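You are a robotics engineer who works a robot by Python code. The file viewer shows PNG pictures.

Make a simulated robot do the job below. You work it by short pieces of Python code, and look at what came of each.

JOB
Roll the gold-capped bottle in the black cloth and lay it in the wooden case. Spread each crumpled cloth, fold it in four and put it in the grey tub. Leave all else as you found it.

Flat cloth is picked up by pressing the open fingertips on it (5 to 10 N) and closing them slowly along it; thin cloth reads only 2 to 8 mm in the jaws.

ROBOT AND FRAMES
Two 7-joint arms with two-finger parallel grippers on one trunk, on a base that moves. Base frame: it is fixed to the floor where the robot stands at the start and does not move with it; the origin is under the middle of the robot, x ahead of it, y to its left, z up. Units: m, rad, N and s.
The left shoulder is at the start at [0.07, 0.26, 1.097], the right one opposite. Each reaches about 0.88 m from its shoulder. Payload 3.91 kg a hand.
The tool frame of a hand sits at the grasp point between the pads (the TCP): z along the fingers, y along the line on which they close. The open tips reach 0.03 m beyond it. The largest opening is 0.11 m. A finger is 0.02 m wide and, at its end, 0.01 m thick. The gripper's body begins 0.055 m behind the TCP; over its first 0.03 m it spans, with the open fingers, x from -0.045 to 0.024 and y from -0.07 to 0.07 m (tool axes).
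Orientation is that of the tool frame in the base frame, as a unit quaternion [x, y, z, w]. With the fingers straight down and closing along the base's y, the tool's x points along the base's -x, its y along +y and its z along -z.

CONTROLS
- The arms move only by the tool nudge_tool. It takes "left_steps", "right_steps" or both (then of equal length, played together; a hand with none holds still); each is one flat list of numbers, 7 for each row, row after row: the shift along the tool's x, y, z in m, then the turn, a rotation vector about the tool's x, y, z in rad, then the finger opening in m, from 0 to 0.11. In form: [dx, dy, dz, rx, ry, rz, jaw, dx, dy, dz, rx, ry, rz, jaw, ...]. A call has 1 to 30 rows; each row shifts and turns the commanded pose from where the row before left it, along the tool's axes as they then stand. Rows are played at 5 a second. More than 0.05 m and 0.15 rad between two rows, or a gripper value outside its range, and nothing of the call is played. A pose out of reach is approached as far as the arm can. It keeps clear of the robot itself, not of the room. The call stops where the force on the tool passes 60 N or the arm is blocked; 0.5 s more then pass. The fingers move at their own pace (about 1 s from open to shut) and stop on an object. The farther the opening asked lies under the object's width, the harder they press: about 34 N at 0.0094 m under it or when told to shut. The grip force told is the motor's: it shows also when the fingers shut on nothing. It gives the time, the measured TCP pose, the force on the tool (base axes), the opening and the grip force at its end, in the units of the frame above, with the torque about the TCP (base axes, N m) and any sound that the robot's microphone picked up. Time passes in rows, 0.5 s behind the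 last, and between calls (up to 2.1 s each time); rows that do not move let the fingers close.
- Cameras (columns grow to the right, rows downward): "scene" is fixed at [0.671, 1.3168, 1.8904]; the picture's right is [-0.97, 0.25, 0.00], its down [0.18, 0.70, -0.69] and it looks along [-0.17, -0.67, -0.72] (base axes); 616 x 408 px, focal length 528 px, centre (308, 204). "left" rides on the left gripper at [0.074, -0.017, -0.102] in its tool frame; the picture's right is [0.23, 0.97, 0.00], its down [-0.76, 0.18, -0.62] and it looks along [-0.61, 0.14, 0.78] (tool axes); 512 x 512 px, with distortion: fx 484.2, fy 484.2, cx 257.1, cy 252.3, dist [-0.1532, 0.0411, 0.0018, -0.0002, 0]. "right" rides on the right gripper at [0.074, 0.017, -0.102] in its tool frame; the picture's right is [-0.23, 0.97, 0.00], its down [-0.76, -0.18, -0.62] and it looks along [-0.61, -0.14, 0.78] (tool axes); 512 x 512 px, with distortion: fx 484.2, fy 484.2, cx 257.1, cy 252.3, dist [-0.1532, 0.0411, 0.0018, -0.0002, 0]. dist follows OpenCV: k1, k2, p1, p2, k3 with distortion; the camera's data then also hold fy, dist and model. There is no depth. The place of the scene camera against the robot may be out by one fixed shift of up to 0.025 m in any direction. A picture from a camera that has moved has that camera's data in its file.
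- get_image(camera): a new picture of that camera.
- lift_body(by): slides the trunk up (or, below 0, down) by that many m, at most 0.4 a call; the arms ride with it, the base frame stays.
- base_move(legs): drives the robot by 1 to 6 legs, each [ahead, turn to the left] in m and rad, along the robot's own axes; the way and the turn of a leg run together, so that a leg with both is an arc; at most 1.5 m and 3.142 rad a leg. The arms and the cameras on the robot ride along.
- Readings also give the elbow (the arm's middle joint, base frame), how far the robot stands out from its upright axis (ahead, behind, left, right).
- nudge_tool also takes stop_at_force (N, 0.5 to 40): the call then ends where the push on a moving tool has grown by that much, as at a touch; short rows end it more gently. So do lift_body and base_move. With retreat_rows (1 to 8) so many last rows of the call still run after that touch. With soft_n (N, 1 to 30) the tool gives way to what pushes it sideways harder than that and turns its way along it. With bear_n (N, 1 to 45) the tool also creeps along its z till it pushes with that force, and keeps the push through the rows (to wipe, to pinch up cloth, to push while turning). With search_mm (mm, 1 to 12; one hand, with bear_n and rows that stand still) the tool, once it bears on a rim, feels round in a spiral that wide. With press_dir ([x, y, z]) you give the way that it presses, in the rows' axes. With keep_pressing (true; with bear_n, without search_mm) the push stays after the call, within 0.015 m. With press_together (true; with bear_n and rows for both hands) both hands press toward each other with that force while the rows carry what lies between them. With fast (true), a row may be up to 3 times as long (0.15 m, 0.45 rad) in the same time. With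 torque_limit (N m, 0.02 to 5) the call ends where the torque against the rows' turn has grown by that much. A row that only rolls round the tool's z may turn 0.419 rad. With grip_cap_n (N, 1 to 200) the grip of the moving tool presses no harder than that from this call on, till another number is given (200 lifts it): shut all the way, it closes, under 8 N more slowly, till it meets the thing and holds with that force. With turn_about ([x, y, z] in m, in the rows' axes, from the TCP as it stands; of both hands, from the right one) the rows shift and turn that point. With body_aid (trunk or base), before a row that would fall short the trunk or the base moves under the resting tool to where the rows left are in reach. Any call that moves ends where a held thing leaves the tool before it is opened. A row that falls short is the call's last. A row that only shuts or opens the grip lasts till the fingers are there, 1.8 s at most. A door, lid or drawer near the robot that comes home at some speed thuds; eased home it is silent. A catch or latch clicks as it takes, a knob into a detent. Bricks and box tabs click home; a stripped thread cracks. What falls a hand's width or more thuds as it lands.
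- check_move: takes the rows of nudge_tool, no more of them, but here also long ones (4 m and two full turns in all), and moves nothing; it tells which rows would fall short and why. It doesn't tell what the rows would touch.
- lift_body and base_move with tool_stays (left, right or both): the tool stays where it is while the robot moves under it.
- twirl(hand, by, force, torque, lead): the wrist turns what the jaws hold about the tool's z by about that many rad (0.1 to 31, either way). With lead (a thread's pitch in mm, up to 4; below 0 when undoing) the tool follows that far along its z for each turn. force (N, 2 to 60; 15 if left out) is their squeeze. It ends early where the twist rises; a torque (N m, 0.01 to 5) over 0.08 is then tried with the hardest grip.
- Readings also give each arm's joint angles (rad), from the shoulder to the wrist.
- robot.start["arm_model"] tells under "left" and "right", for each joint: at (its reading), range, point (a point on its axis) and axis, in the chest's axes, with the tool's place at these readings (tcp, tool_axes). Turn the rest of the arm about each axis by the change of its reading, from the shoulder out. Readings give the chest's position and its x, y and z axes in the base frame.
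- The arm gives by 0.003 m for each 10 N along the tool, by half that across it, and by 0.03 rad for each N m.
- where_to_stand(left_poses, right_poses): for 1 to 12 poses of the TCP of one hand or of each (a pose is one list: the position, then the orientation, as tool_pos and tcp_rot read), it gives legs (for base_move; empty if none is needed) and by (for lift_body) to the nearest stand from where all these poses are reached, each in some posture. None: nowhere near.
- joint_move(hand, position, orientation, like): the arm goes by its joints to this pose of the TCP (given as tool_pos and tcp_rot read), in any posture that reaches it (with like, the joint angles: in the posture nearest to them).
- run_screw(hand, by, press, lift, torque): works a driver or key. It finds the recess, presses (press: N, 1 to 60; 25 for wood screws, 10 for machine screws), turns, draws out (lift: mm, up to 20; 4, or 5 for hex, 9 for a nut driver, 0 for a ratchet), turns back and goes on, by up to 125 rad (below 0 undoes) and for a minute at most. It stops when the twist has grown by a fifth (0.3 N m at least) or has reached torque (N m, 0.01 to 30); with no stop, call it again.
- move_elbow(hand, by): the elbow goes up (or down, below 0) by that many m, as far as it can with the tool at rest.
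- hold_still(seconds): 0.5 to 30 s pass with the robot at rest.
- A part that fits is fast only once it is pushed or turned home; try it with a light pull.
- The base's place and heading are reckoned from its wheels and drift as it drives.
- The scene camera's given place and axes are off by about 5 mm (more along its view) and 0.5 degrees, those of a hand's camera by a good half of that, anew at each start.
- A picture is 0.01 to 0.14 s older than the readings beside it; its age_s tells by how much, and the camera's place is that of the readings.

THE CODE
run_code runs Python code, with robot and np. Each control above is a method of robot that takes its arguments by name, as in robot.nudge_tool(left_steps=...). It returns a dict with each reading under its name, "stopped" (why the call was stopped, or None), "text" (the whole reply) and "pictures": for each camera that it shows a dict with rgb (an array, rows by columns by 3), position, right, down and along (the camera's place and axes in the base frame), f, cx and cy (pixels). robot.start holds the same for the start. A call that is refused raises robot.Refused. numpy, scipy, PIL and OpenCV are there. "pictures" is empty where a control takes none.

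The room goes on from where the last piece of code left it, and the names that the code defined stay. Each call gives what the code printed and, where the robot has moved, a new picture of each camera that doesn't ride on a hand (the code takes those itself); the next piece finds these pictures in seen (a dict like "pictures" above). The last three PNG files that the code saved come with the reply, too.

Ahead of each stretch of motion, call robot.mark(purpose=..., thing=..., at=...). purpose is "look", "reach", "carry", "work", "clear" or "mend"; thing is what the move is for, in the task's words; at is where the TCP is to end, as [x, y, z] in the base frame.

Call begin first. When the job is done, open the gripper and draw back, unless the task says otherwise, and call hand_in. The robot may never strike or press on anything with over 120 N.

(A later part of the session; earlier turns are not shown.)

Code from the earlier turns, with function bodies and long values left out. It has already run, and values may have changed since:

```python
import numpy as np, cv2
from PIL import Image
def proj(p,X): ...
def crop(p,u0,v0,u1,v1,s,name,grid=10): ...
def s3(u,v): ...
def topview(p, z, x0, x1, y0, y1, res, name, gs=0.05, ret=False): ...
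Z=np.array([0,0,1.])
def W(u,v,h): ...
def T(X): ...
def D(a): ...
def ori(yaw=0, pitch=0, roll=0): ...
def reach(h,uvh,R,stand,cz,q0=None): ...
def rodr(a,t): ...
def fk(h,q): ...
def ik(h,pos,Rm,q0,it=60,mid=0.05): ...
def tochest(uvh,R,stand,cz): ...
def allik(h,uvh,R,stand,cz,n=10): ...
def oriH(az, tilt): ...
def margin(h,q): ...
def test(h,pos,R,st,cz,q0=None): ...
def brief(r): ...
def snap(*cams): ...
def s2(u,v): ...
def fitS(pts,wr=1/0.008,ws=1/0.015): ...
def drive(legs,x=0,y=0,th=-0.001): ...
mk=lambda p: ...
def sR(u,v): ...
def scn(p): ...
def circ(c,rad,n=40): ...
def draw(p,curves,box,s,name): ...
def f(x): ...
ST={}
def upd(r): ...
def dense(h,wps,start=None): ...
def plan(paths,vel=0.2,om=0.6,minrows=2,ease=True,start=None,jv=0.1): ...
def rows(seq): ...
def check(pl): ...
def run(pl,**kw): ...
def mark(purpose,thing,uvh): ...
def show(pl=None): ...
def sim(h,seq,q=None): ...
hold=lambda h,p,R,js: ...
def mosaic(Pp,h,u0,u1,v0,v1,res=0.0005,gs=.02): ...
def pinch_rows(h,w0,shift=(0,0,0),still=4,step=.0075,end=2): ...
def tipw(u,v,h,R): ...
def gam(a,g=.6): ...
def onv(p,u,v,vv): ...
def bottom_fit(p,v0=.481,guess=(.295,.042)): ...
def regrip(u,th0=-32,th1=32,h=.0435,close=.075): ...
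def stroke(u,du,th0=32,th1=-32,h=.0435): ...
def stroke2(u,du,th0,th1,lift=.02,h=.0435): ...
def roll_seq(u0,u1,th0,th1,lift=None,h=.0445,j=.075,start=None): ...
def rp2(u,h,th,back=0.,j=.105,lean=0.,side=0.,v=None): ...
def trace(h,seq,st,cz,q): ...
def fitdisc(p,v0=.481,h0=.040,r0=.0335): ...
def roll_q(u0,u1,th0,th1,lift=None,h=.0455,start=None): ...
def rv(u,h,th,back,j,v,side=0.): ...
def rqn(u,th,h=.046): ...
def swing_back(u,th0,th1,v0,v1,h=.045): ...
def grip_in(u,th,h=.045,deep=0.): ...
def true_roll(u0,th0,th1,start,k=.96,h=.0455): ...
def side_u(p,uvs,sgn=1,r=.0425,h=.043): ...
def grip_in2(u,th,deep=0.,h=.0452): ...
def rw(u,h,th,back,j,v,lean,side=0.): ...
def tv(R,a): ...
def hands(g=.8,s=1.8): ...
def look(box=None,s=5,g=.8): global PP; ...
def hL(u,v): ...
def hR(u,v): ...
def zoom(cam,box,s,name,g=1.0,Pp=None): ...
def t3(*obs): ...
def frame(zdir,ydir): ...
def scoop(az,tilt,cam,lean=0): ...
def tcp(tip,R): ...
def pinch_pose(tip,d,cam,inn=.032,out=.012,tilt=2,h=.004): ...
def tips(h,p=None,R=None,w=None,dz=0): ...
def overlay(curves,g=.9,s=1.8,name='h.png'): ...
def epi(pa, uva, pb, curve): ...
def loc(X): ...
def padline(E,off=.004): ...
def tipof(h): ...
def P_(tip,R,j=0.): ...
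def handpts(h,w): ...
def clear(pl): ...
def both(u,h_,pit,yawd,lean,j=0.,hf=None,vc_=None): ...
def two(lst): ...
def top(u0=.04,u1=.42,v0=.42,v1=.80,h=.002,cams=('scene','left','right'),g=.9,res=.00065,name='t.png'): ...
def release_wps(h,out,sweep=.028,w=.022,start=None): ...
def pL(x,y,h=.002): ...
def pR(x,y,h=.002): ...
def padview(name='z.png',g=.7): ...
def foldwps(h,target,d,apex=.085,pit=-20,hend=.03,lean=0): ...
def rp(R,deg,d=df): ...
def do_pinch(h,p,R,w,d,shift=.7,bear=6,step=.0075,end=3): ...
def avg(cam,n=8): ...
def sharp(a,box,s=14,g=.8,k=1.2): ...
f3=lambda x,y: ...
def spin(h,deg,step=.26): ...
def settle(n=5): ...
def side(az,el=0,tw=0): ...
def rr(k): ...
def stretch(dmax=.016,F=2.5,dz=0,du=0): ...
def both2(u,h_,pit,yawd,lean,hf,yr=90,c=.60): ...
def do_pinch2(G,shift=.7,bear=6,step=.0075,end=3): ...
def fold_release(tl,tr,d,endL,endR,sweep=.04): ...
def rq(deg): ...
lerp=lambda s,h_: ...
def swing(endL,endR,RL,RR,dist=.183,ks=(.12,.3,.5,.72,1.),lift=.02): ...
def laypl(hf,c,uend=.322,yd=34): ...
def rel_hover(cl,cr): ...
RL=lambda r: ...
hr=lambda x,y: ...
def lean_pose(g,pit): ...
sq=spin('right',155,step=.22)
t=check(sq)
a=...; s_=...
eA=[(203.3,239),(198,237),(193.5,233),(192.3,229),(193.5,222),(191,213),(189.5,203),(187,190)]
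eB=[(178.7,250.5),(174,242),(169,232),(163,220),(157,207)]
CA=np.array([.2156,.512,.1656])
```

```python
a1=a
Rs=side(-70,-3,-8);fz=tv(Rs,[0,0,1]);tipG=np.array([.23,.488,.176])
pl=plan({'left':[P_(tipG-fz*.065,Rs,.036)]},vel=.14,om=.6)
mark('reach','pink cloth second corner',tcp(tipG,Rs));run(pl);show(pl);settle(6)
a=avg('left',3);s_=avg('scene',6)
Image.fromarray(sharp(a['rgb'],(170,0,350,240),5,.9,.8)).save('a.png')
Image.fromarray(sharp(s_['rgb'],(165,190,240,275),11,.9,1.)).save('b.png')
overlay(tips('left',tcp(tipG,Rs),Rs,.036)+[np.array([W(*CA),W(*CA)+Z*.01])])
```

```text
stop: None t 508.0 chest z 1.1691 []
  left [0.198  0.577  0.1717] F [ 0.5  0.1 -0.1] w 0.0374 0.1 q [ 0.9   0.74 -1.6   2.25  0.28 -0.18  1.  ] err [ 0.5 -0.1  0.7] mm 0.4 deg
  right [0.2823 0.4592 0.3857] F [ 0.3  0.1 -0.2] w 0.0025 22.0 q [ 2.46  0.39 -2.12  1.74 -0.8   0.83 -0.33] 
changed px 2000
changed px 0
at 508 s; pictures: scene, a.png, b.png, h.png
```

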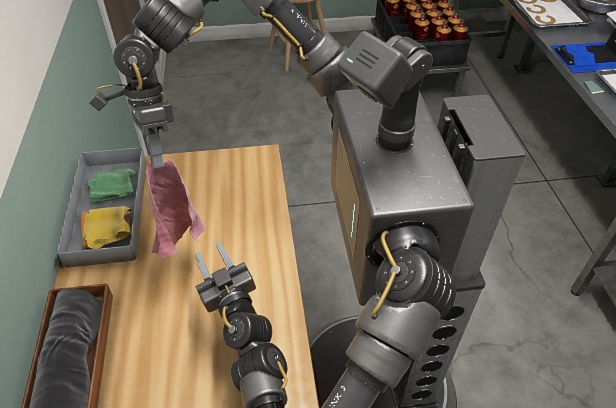

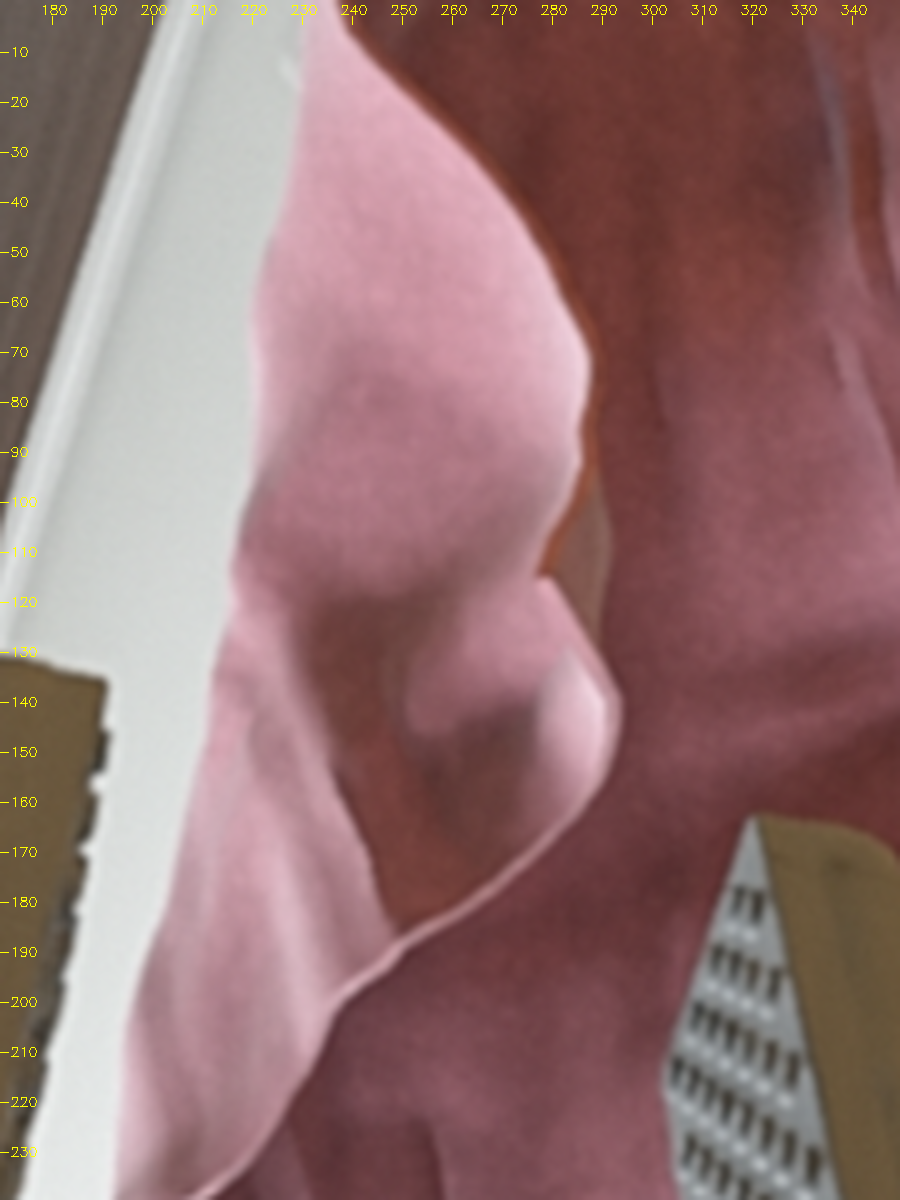

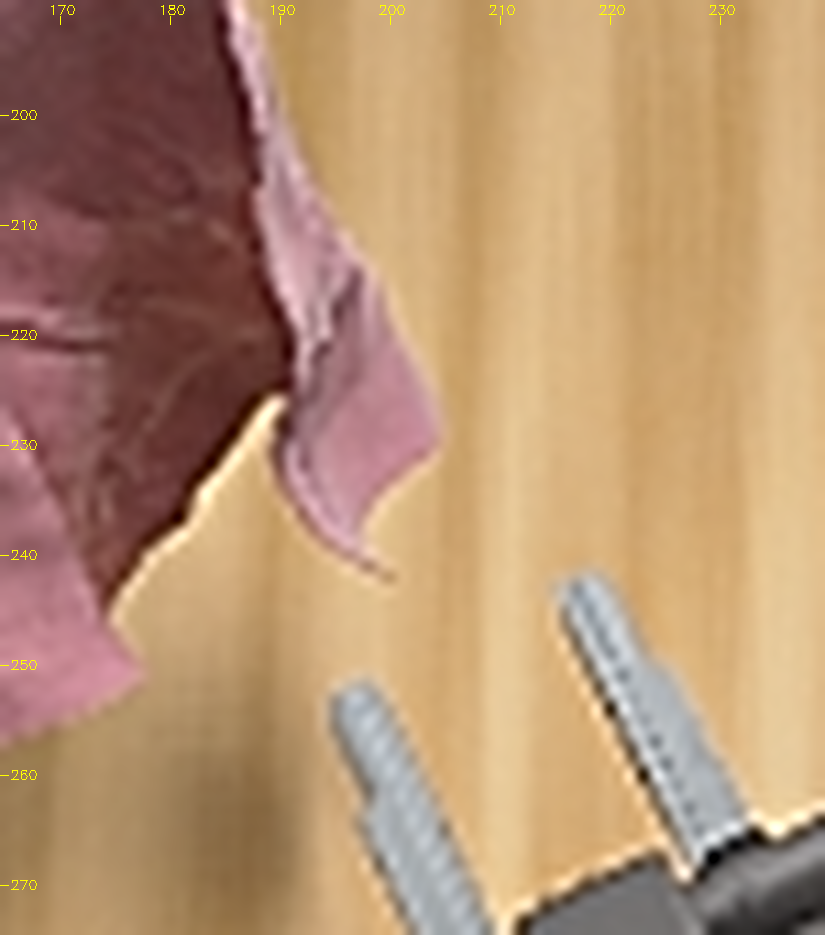

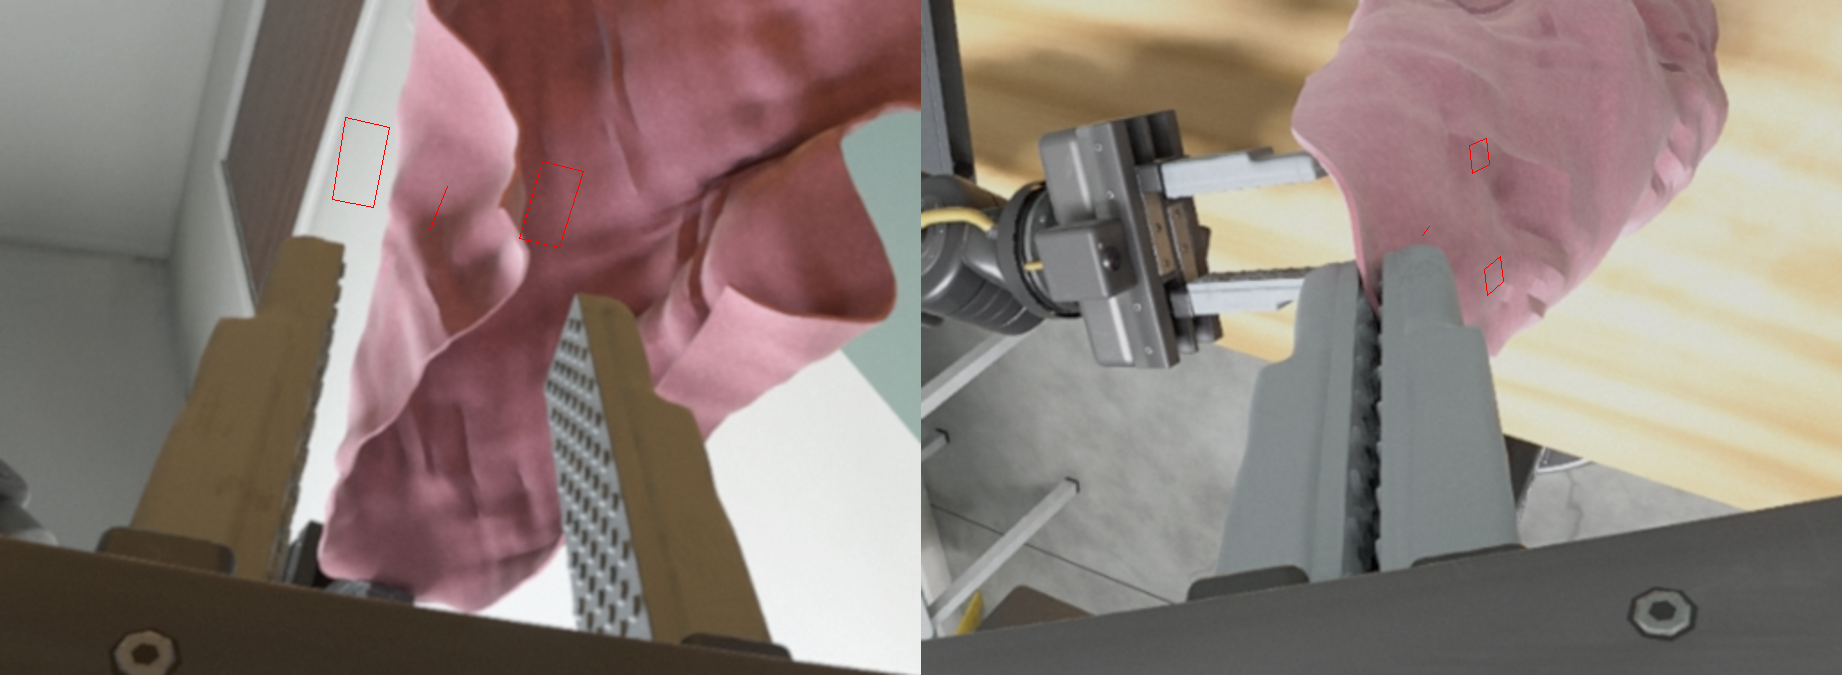

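```python
print('A',t3((a,278,115),(s_,200.5,242)))
print('edge',epi(a,(293,142),s_,[(200.5,242),(195,239),(191,235),(189.3,230)]),epi(a,(285,165),s_,[(191,235),(189.3,230),(191,224)]),epi(a,(250,188),s_,[(191,235),(189.3,230),(191.5,222),(190,217)]))
print('bottom',epi(a,(288,70),s_,[(200.5,242),(197,239),(198,235),(204,230)]),epi(a,(270,35),s_,[(197,239),(198,235),(204,230)]))
for q in[(.2,.5)]: pass
print(tipof('left'),tipG)
```

```text
A (array([0.2233, 0.5195, 0.1643]), array([1.2, 1.2]))
edge (array([0.2417, 0.5092, 0.1798]), 0.8) (array([0.2399, 0.5153, 0.1875]), 0.0) (array([0.2368, 0.5033, 0.2096]), 0.1)
bottom (array([0.2317, 0.5005, 0.1541]), 0.2) (array([0.2284, 0.4822, 0.1485]), 0.0)
[0.20842143 0.54888527 0.1731071 ] [0.23  0.488 0.176]
at 508 s; pictures: none, as the robot has not moved
```

```python
tipG=np.array([.2385,.4945,.1745])
pl=plan({'left':[P_(tipG-fz*.03,Rs,.036),P_(tipG,Rs,.034)]},vel=.08)
sq={'left':pl['left']+[(pl['left'][-1][0],Rs,j) for j in(.02,.008,0,0)]}
run(sq);show(sq);look((130,150,260,300),7);print(np.linalg.norm(tipof('left')-tipof('right')))
```

```text
stop: None t 515.8 chest z 1.1684 []
  left [0.2277 0.5219 0.173 ] F [ 0.  -0.1  0.2] w 0.002 16.3 q [ 0.94  0.57 -1.58  2.11  0.27 -0.22  1.04] err [-0.5 -0.8  0.1] mm 0.4 deg
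  right [0.2822 0.4591 0.3857] F [ 0.3  0.  -0.2] w 0.0025 21.7 q [ 2.46  0.39 -2.12  1.74 -0.8   0.83 -0.33] 
0.1895033643790805
at 516 s; pictures: scene, h.png, a.png
```

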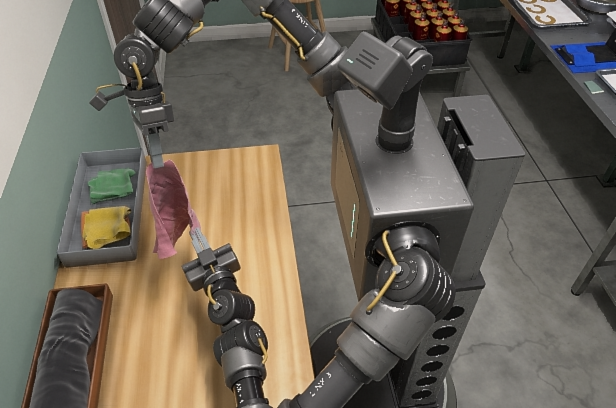

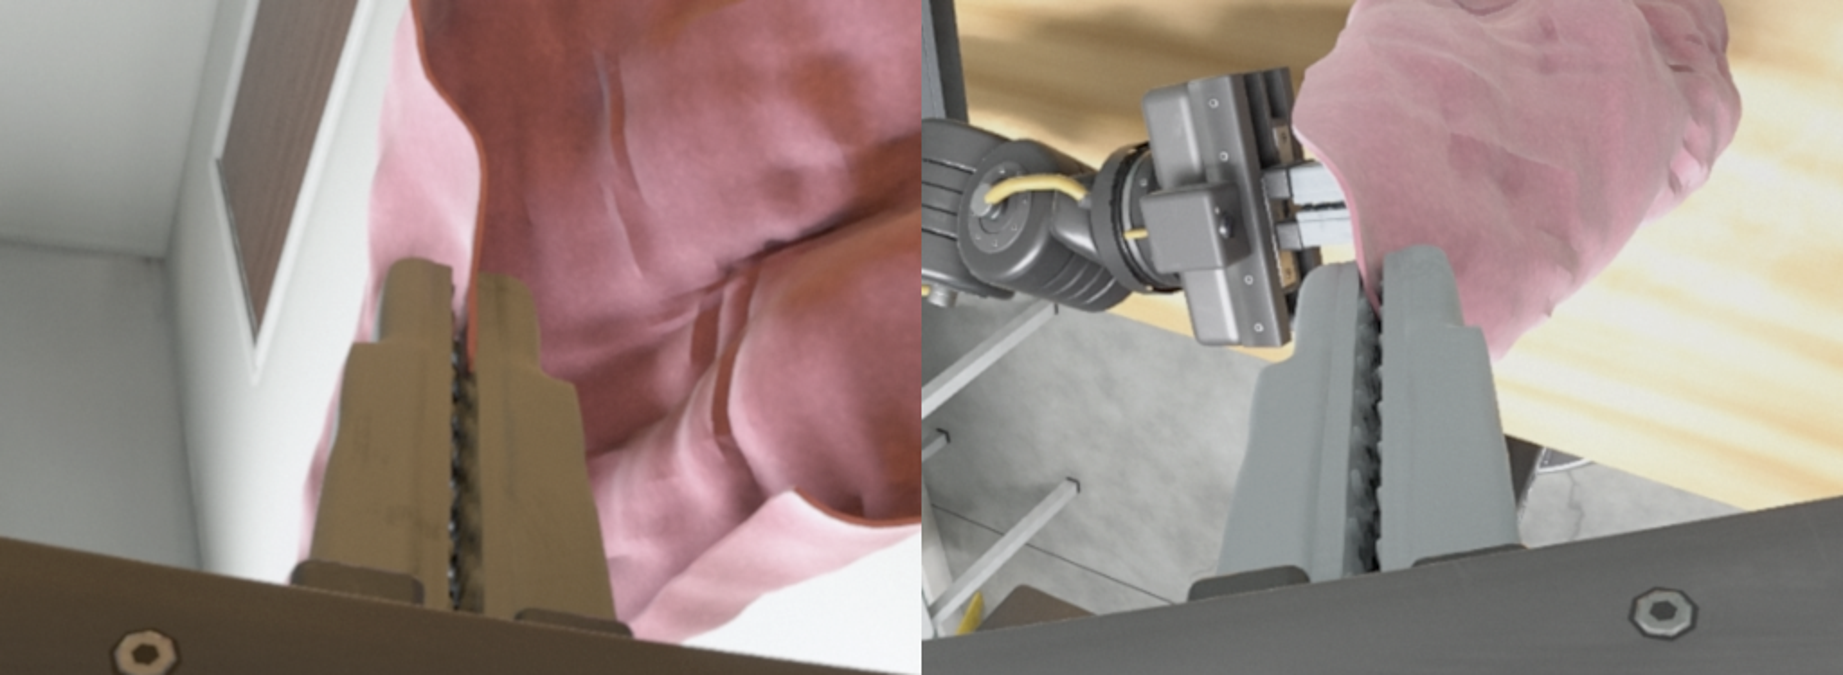

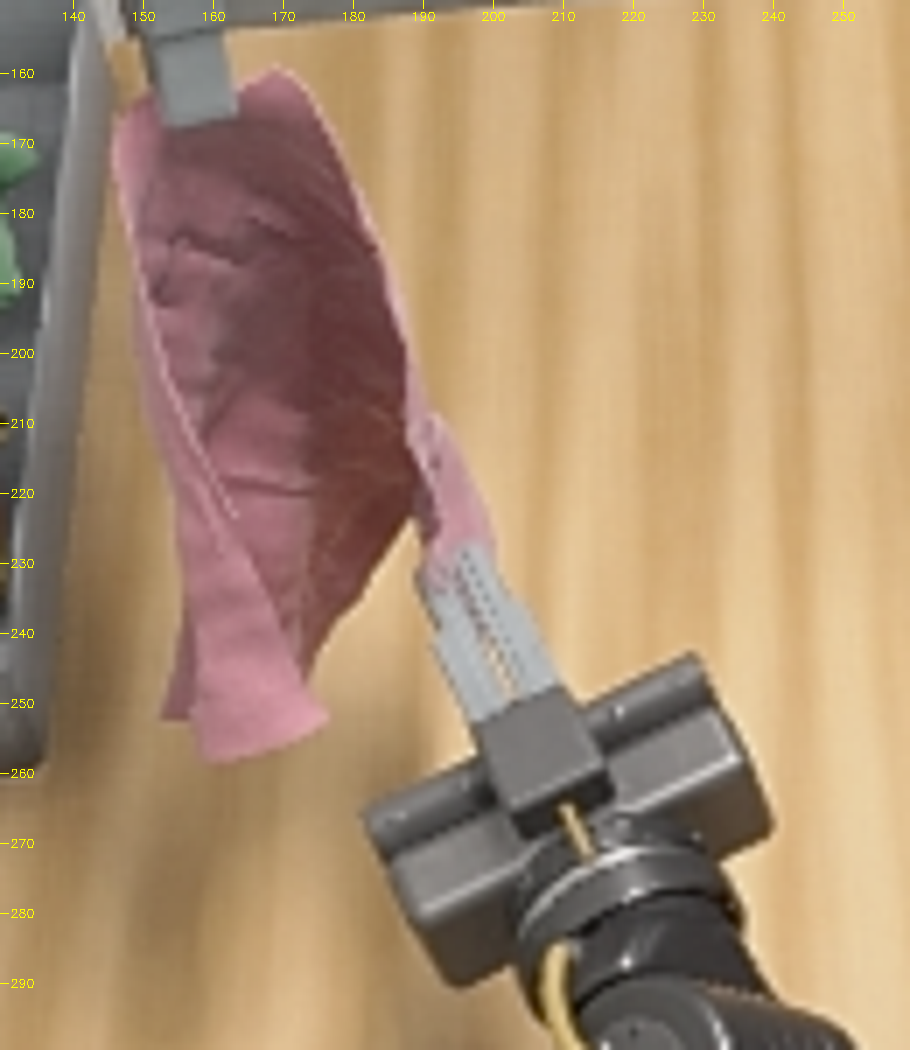

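```python
pl=plan(swing((.14,.69,.285),(.14,.506,.285),ori(-90,-16,-22),ori(90,-16,22),dist=.178),vel=.14,om=.55)
t=check(pl);print(len(pl['left']),t[:600],clear(pl))
if 'short' not in t:
    mark('work','pink cloth (spread between both hands)',pl['right'][-1][0]);run(pl);show(pl);stretch(dmax=.012);look((150,170,330,380),5)
```

```text
20 every row is in reach {'left': {}, 'right': {}}
stop: None t 520.1 chest z 1.1682 []
  left [0.1495 0.7009 0.312 ] F [ 0.4 -0.1 -0.3] w 0.002 15.7 q [ 2.13  0.65 -1.67  2.17 -1.03  0.77  1.75] err [1.2 0.1 0.3] mm 0.3 deg
  right [0.1484 0.4949 0.3116] F [-0.1  0.  -0.4] w 0.0025 21.2 q [ 2.15  0.5  -1.7   2.13 -0.9   0.71  1.89] err [ 0.1 -0.3 -0.1] mm 0.3 deg
stop: None t 522.2 chest z 1.1682 []
  left [0.149  0.7132 0.3122] F [ 0.4 -0.4 -0.2] w 0.002 15.5 q [ 2.14  0.68 -1.67  2.18 -1.05  0.78  1.72] 
  right [0.1483 0.4836 0.3113] F [ 0.   0.6 -0.1] w 0.0025 21.3 q [ 2.15  0.53 -1.71  2.15 -0.91  0.72  1.87] 
tip distance 0.20788764018387398
at 523 s; pictures: scene, h.png, a.png
```

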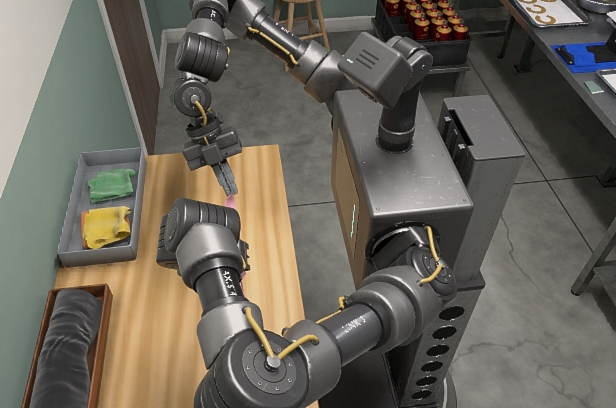

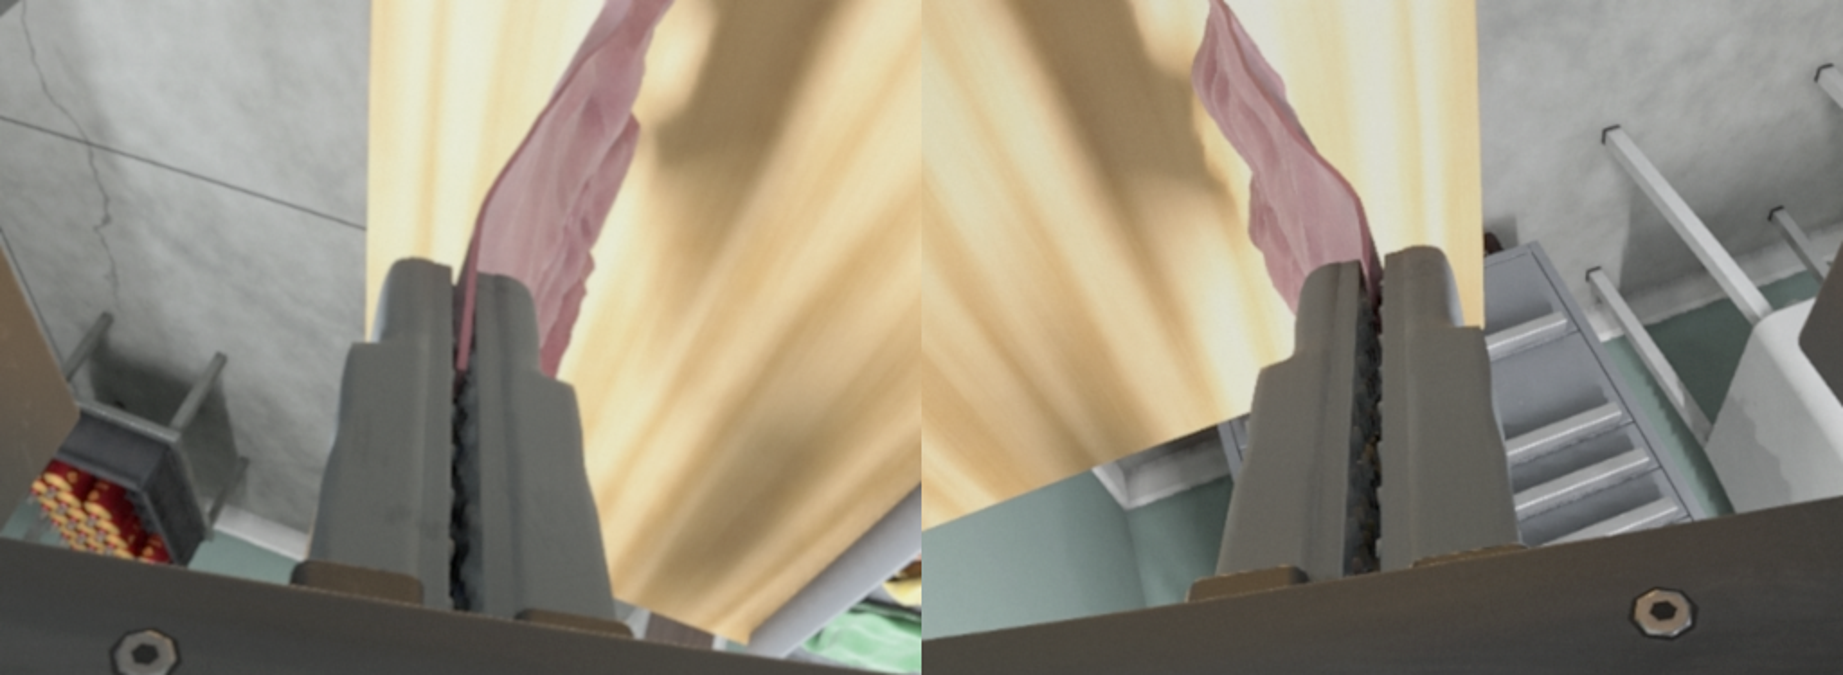

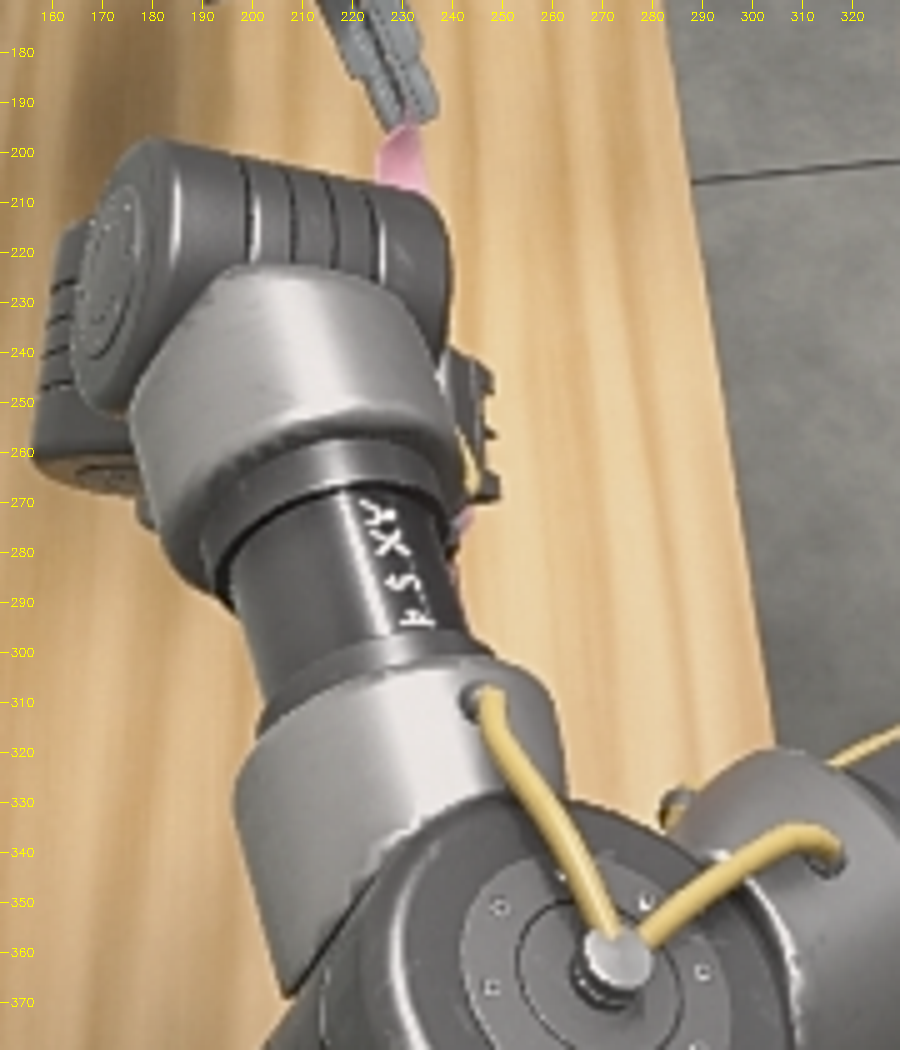

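```python
pl=laypl(.103,.596,.320);t=check(pl);print(t[:200],clear(pl))
if 'short' not in t:
    mark('work','pink cloth (lay it out flat)',pl['right'][-1][0]);run(pl);show(pl);look((130,200,330,400),5);top(.04,.42,.42,.80)
```

```text
every row is in reach {'left': {'table': (0.029, 18)}, 'right': {'tubF': (0.012, 18), 'tubL': (0.012, 18), 'table': (0.029, 18)}}
stop: None t 526.7 chest z 1.1693 []
  left [0.3294 0.7095 0.0364] F [ 0.  -0.2  0.8] w 0.002 15.6 q [ 1.62  0.29 -2.06  1.25 -1.04  0.65  1.55] err [-0.4  1.3 -0.4] mm 0.3 deg
  right [0.3292 0.4826 0.037 ] F [0.5 0.4 0.1] w 0.0025 21.6 q [ 1.64  0.18 -2.1   1.23 -0.95  0.67  1.69] err [-0.6 -1.1  0.2] mm 0.3 deg
at 527 s; pictures: scene, h.png, a.png, t.png
```

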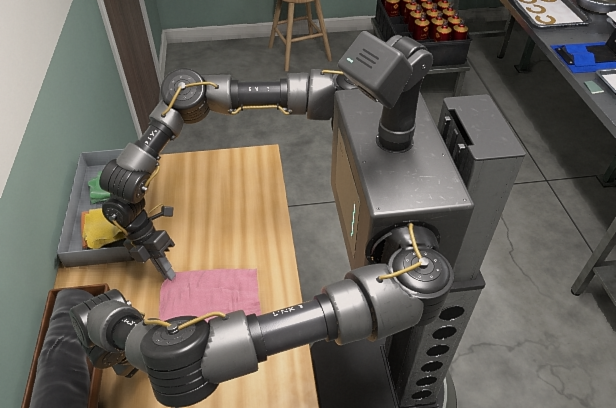

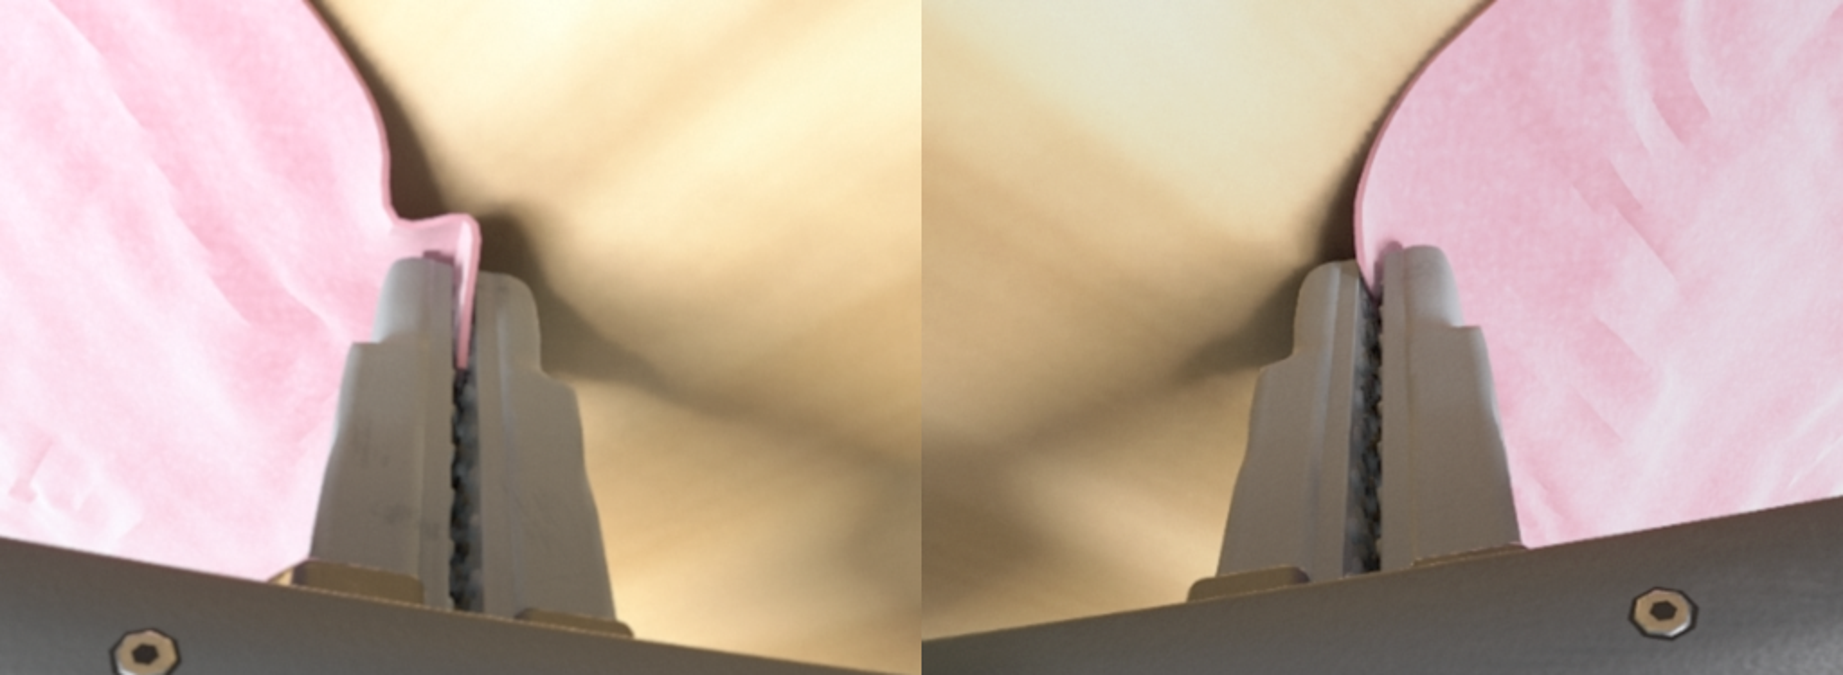

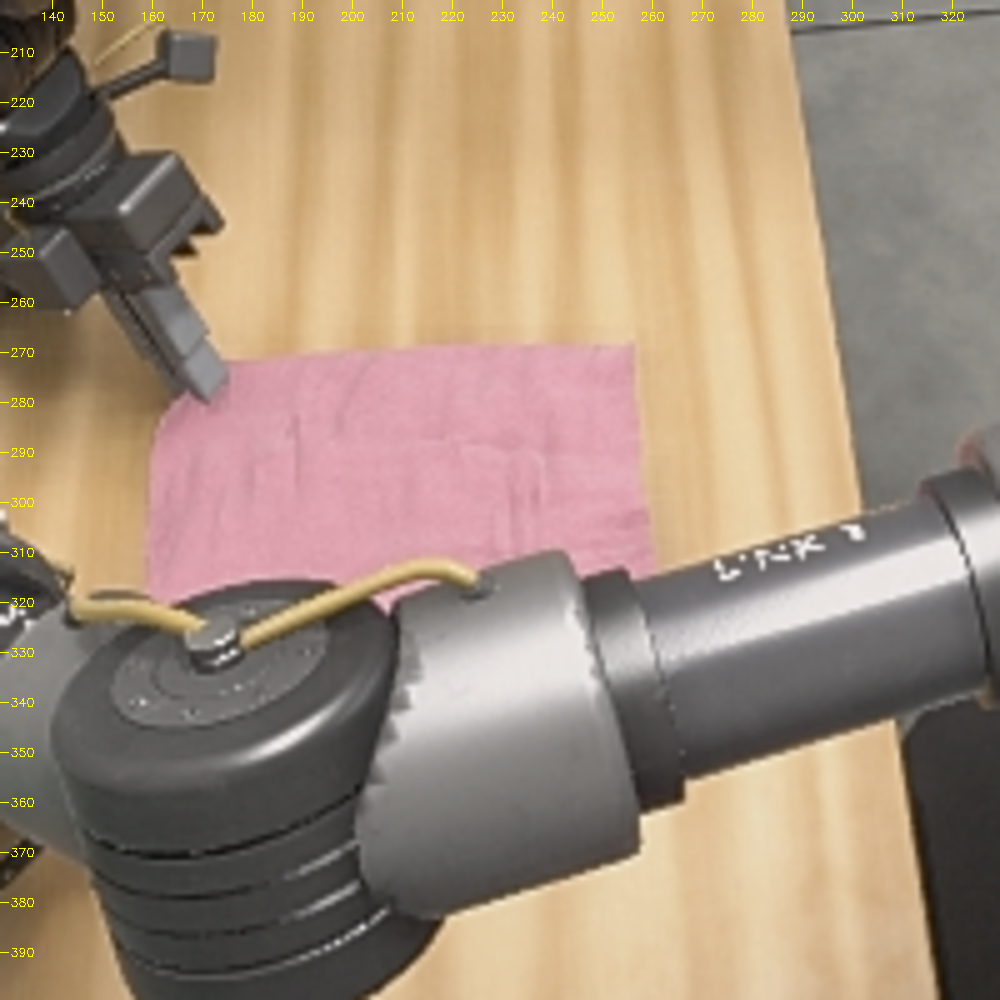

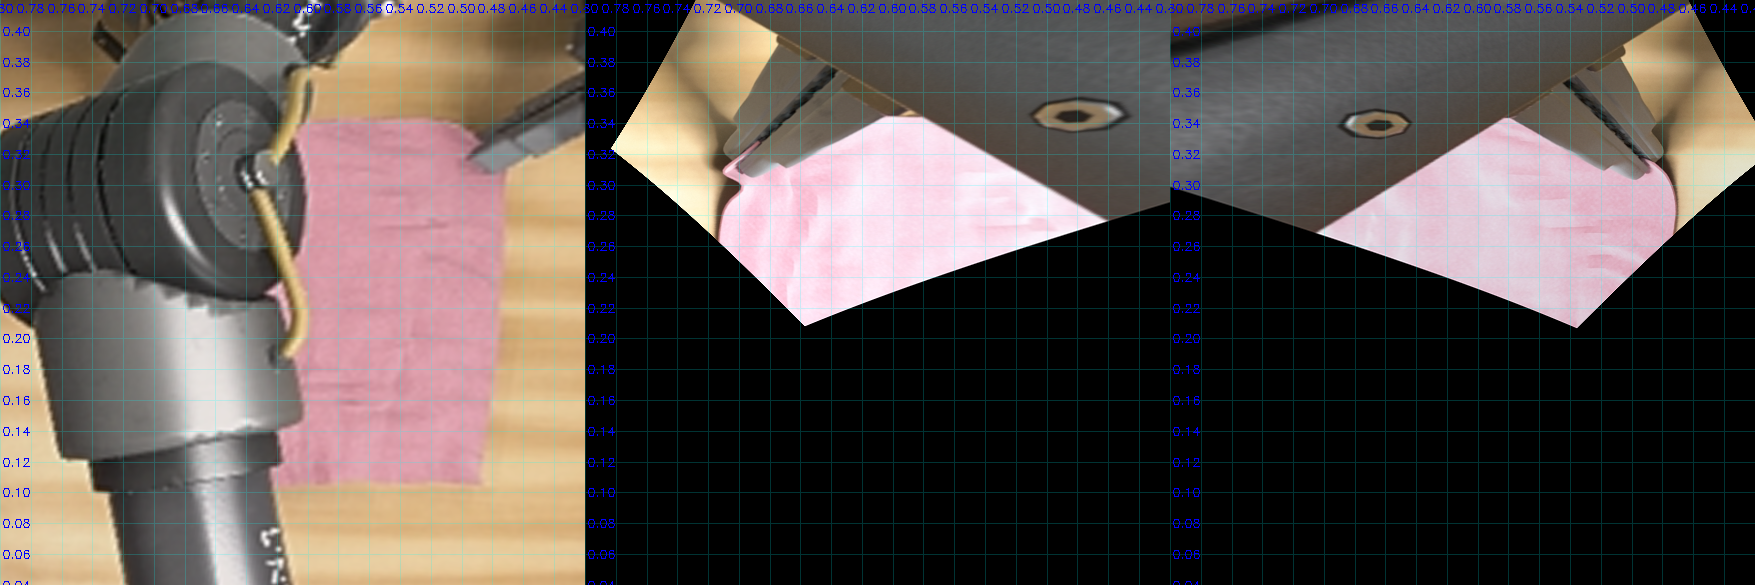

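```python
pl,G=rel_hover((.105,.708),(.105,.503));t=check(pl);print(len(pl['left']),t[:400],clear(pl))
if 'short' not in t and clear(pl)['right'].get('tubF',(1,))[0]>.007:
    mark('reach','pink cloth near corners',G['right'][0]);run(pl);show(pl);look((130,200,330,400),5);top(.04,.42,.42,.80)
```

```text
19 every row is in reach {'left': {'table': (0.028, 0)}, 'right': {'tubF': (0.008, 3), 'tubL': (0.008, 3), 'table': (0.029, 2)}}
stop: None t 531.0 chest z 1.1692 []
  left [0.1141 0.7075 0.0933] F [0.4 0.  0.1] w 0.041 0.0 q [ 1.85  0.23 -2.    2.48 -1.16 -0.13  2.16] err [-0.4 -0.5 -0.7] mm 0.2 deg
  right [0.1143 0.5033 0.0939] F [ 0.2 -0.1  0.3] w 0.041 0.1 q [ 1.9   0.01 -2.    2.33 -1.06 -0.06  2.24] err [-0.1  0.3 -0.1] mm 0.1 deg
at 531 s; pictures: scene, h.png, a.png, t.png
```

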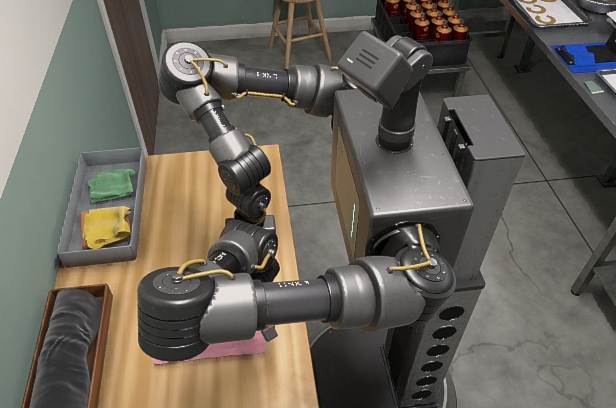

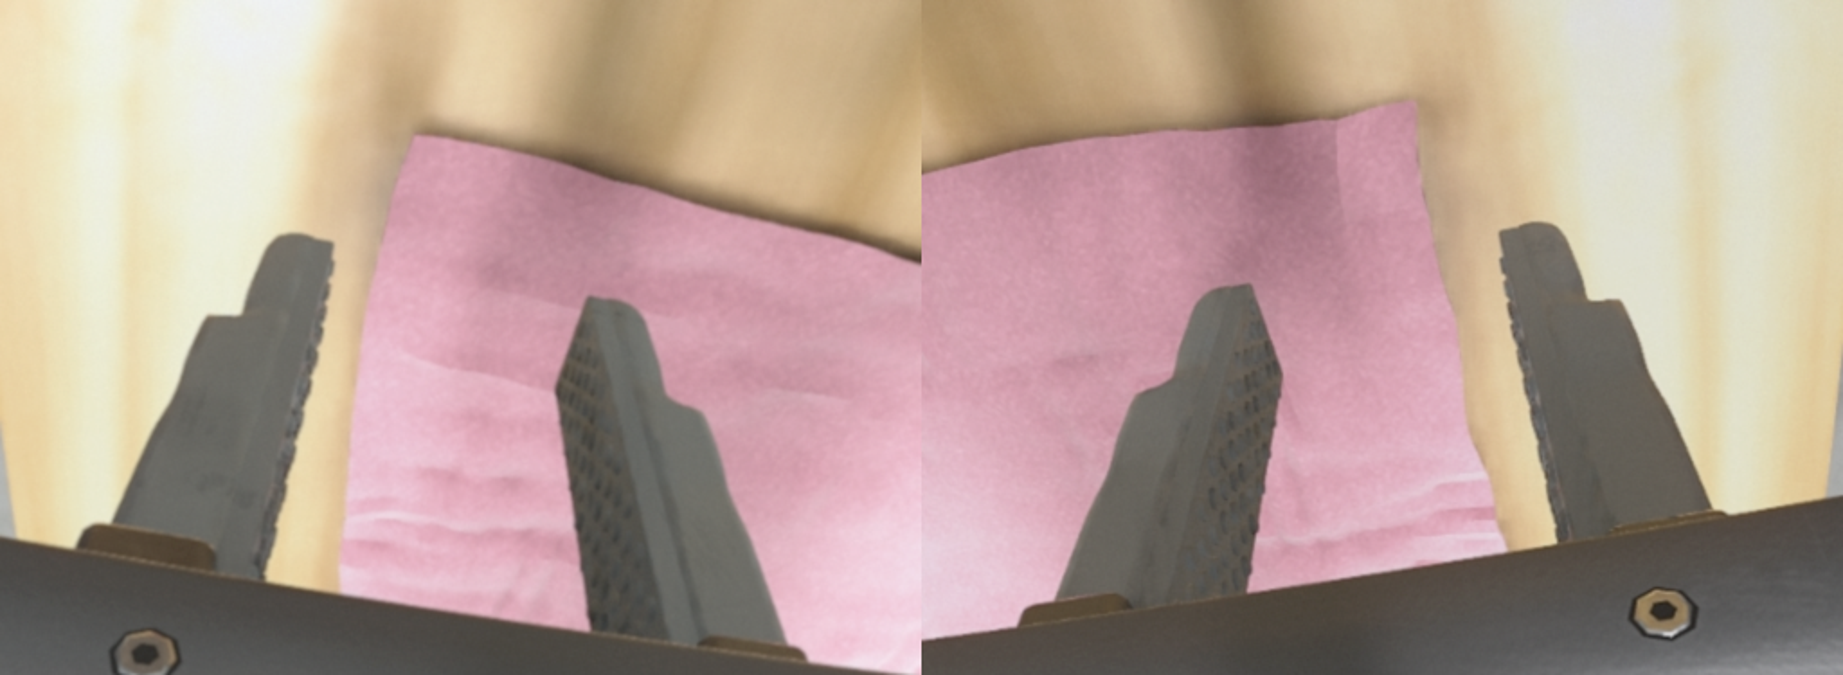

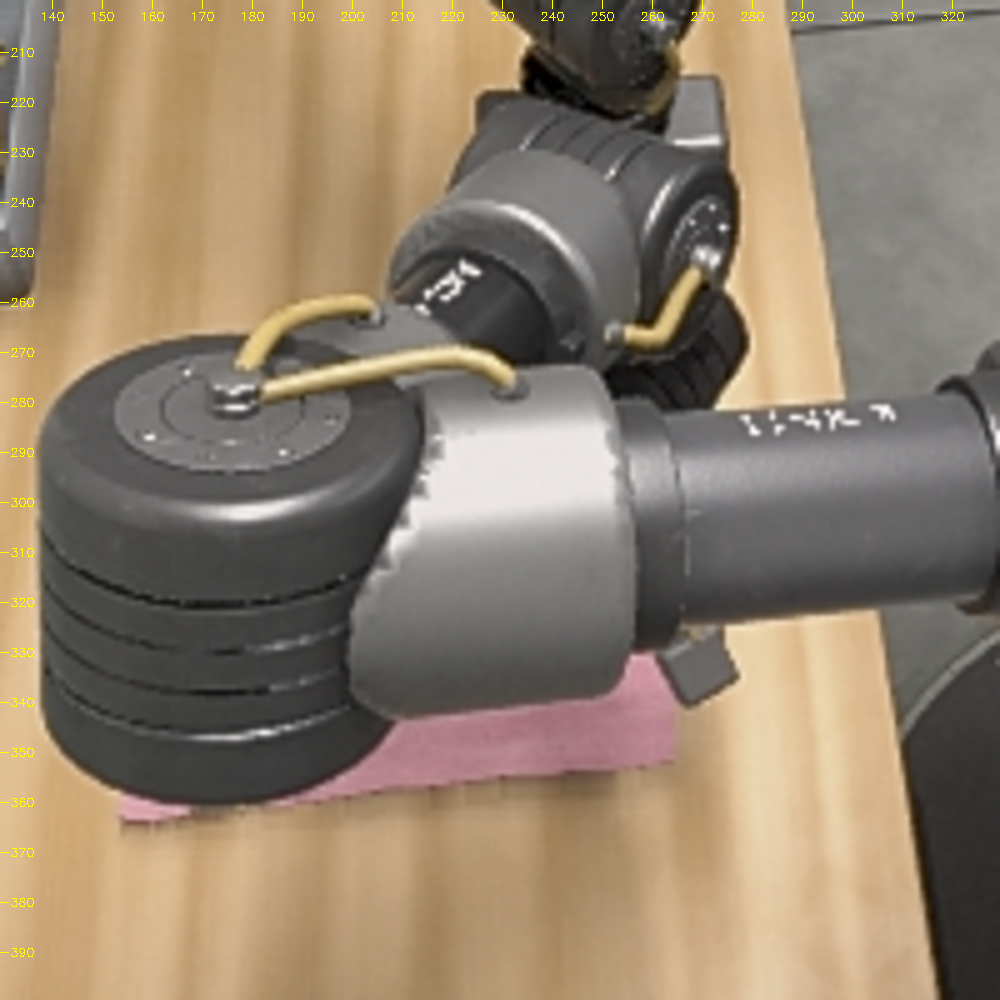

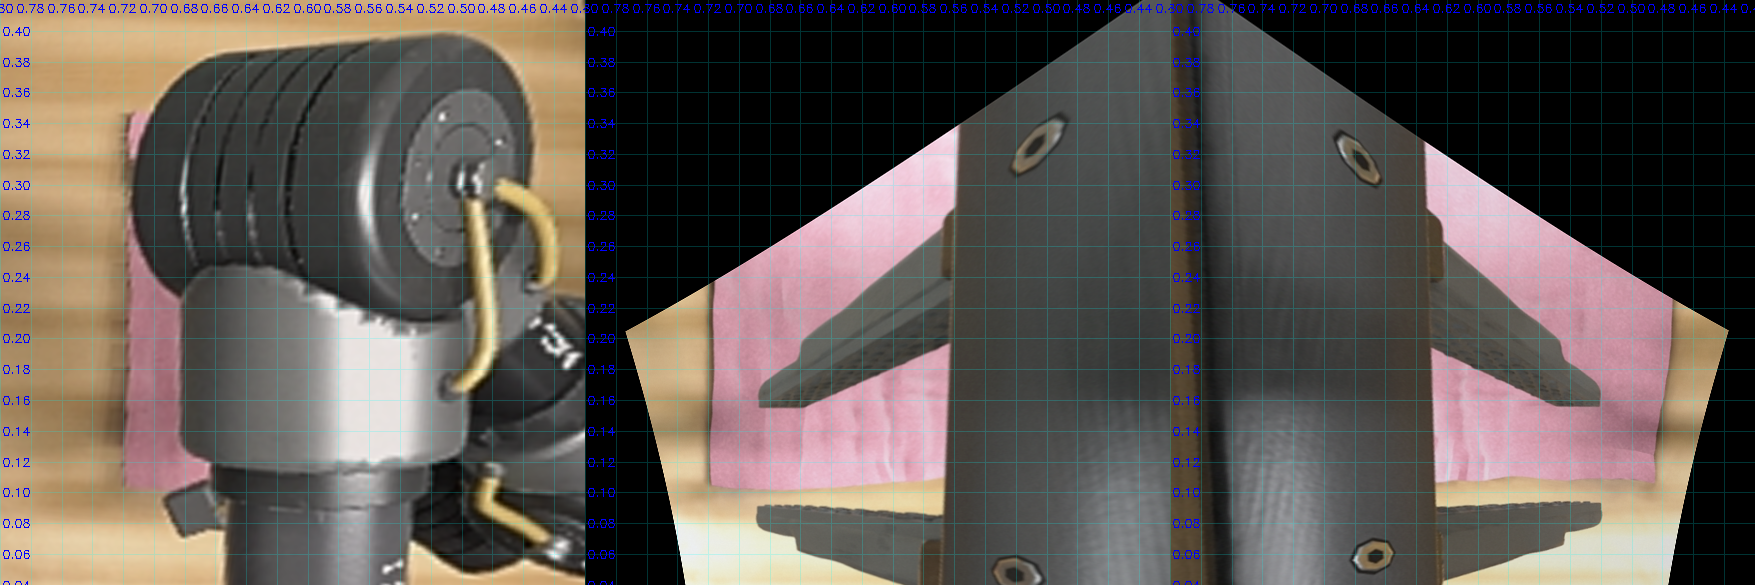

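```python
print(pL(414,135),pR(1416,100))
G={'left':pinch_pose((.1035,.703),(1,0),-1,inn=.031,out=.010),'right':pinch_pose((.107,.501),(1,0),1,inn=.031,out=.010)}
do_pinch2(G)
weak=[h for h in G if ST['r'][h+'_grasp_force']<12]
if weak:
    sq={h:[(ST[h]['p']+[0,0,z],ST[h]['R'],0.) for z in(0,.0007,.0013,.0013,.0013)] for h in weak};run(sq);show()
look()
```

```text
[0.10491077 0.7178523  0.002     ] [0.10614928 0.4854237  0.002     ]
stop: None t 534.9 chest z 1.1646 []
  left [0.1266 0.7026 0.0317] F [-1.4  0.3  5.7] w 0.0026 23.7 q [ 1.7   0.22 -2.07  2.34 -1.15 -0.26  2.04] err [-0.8  0.2 -3. ] mm 0.2 deg
  right [0.1297 0.5005 0.0317] F [-1.3  0.4  5.9] w 0.0023 27.6 q [ 1.77  0.01 -2.11  2.22 -1.04 -0.18  2.12] err [-1.  -0.3 -2.8] mm 0.2 deg
[[-1.48, 0.23, 5.88], [-1.24, 0.44, 5.89]]
at 535 s; pictures: scene, h.png
```

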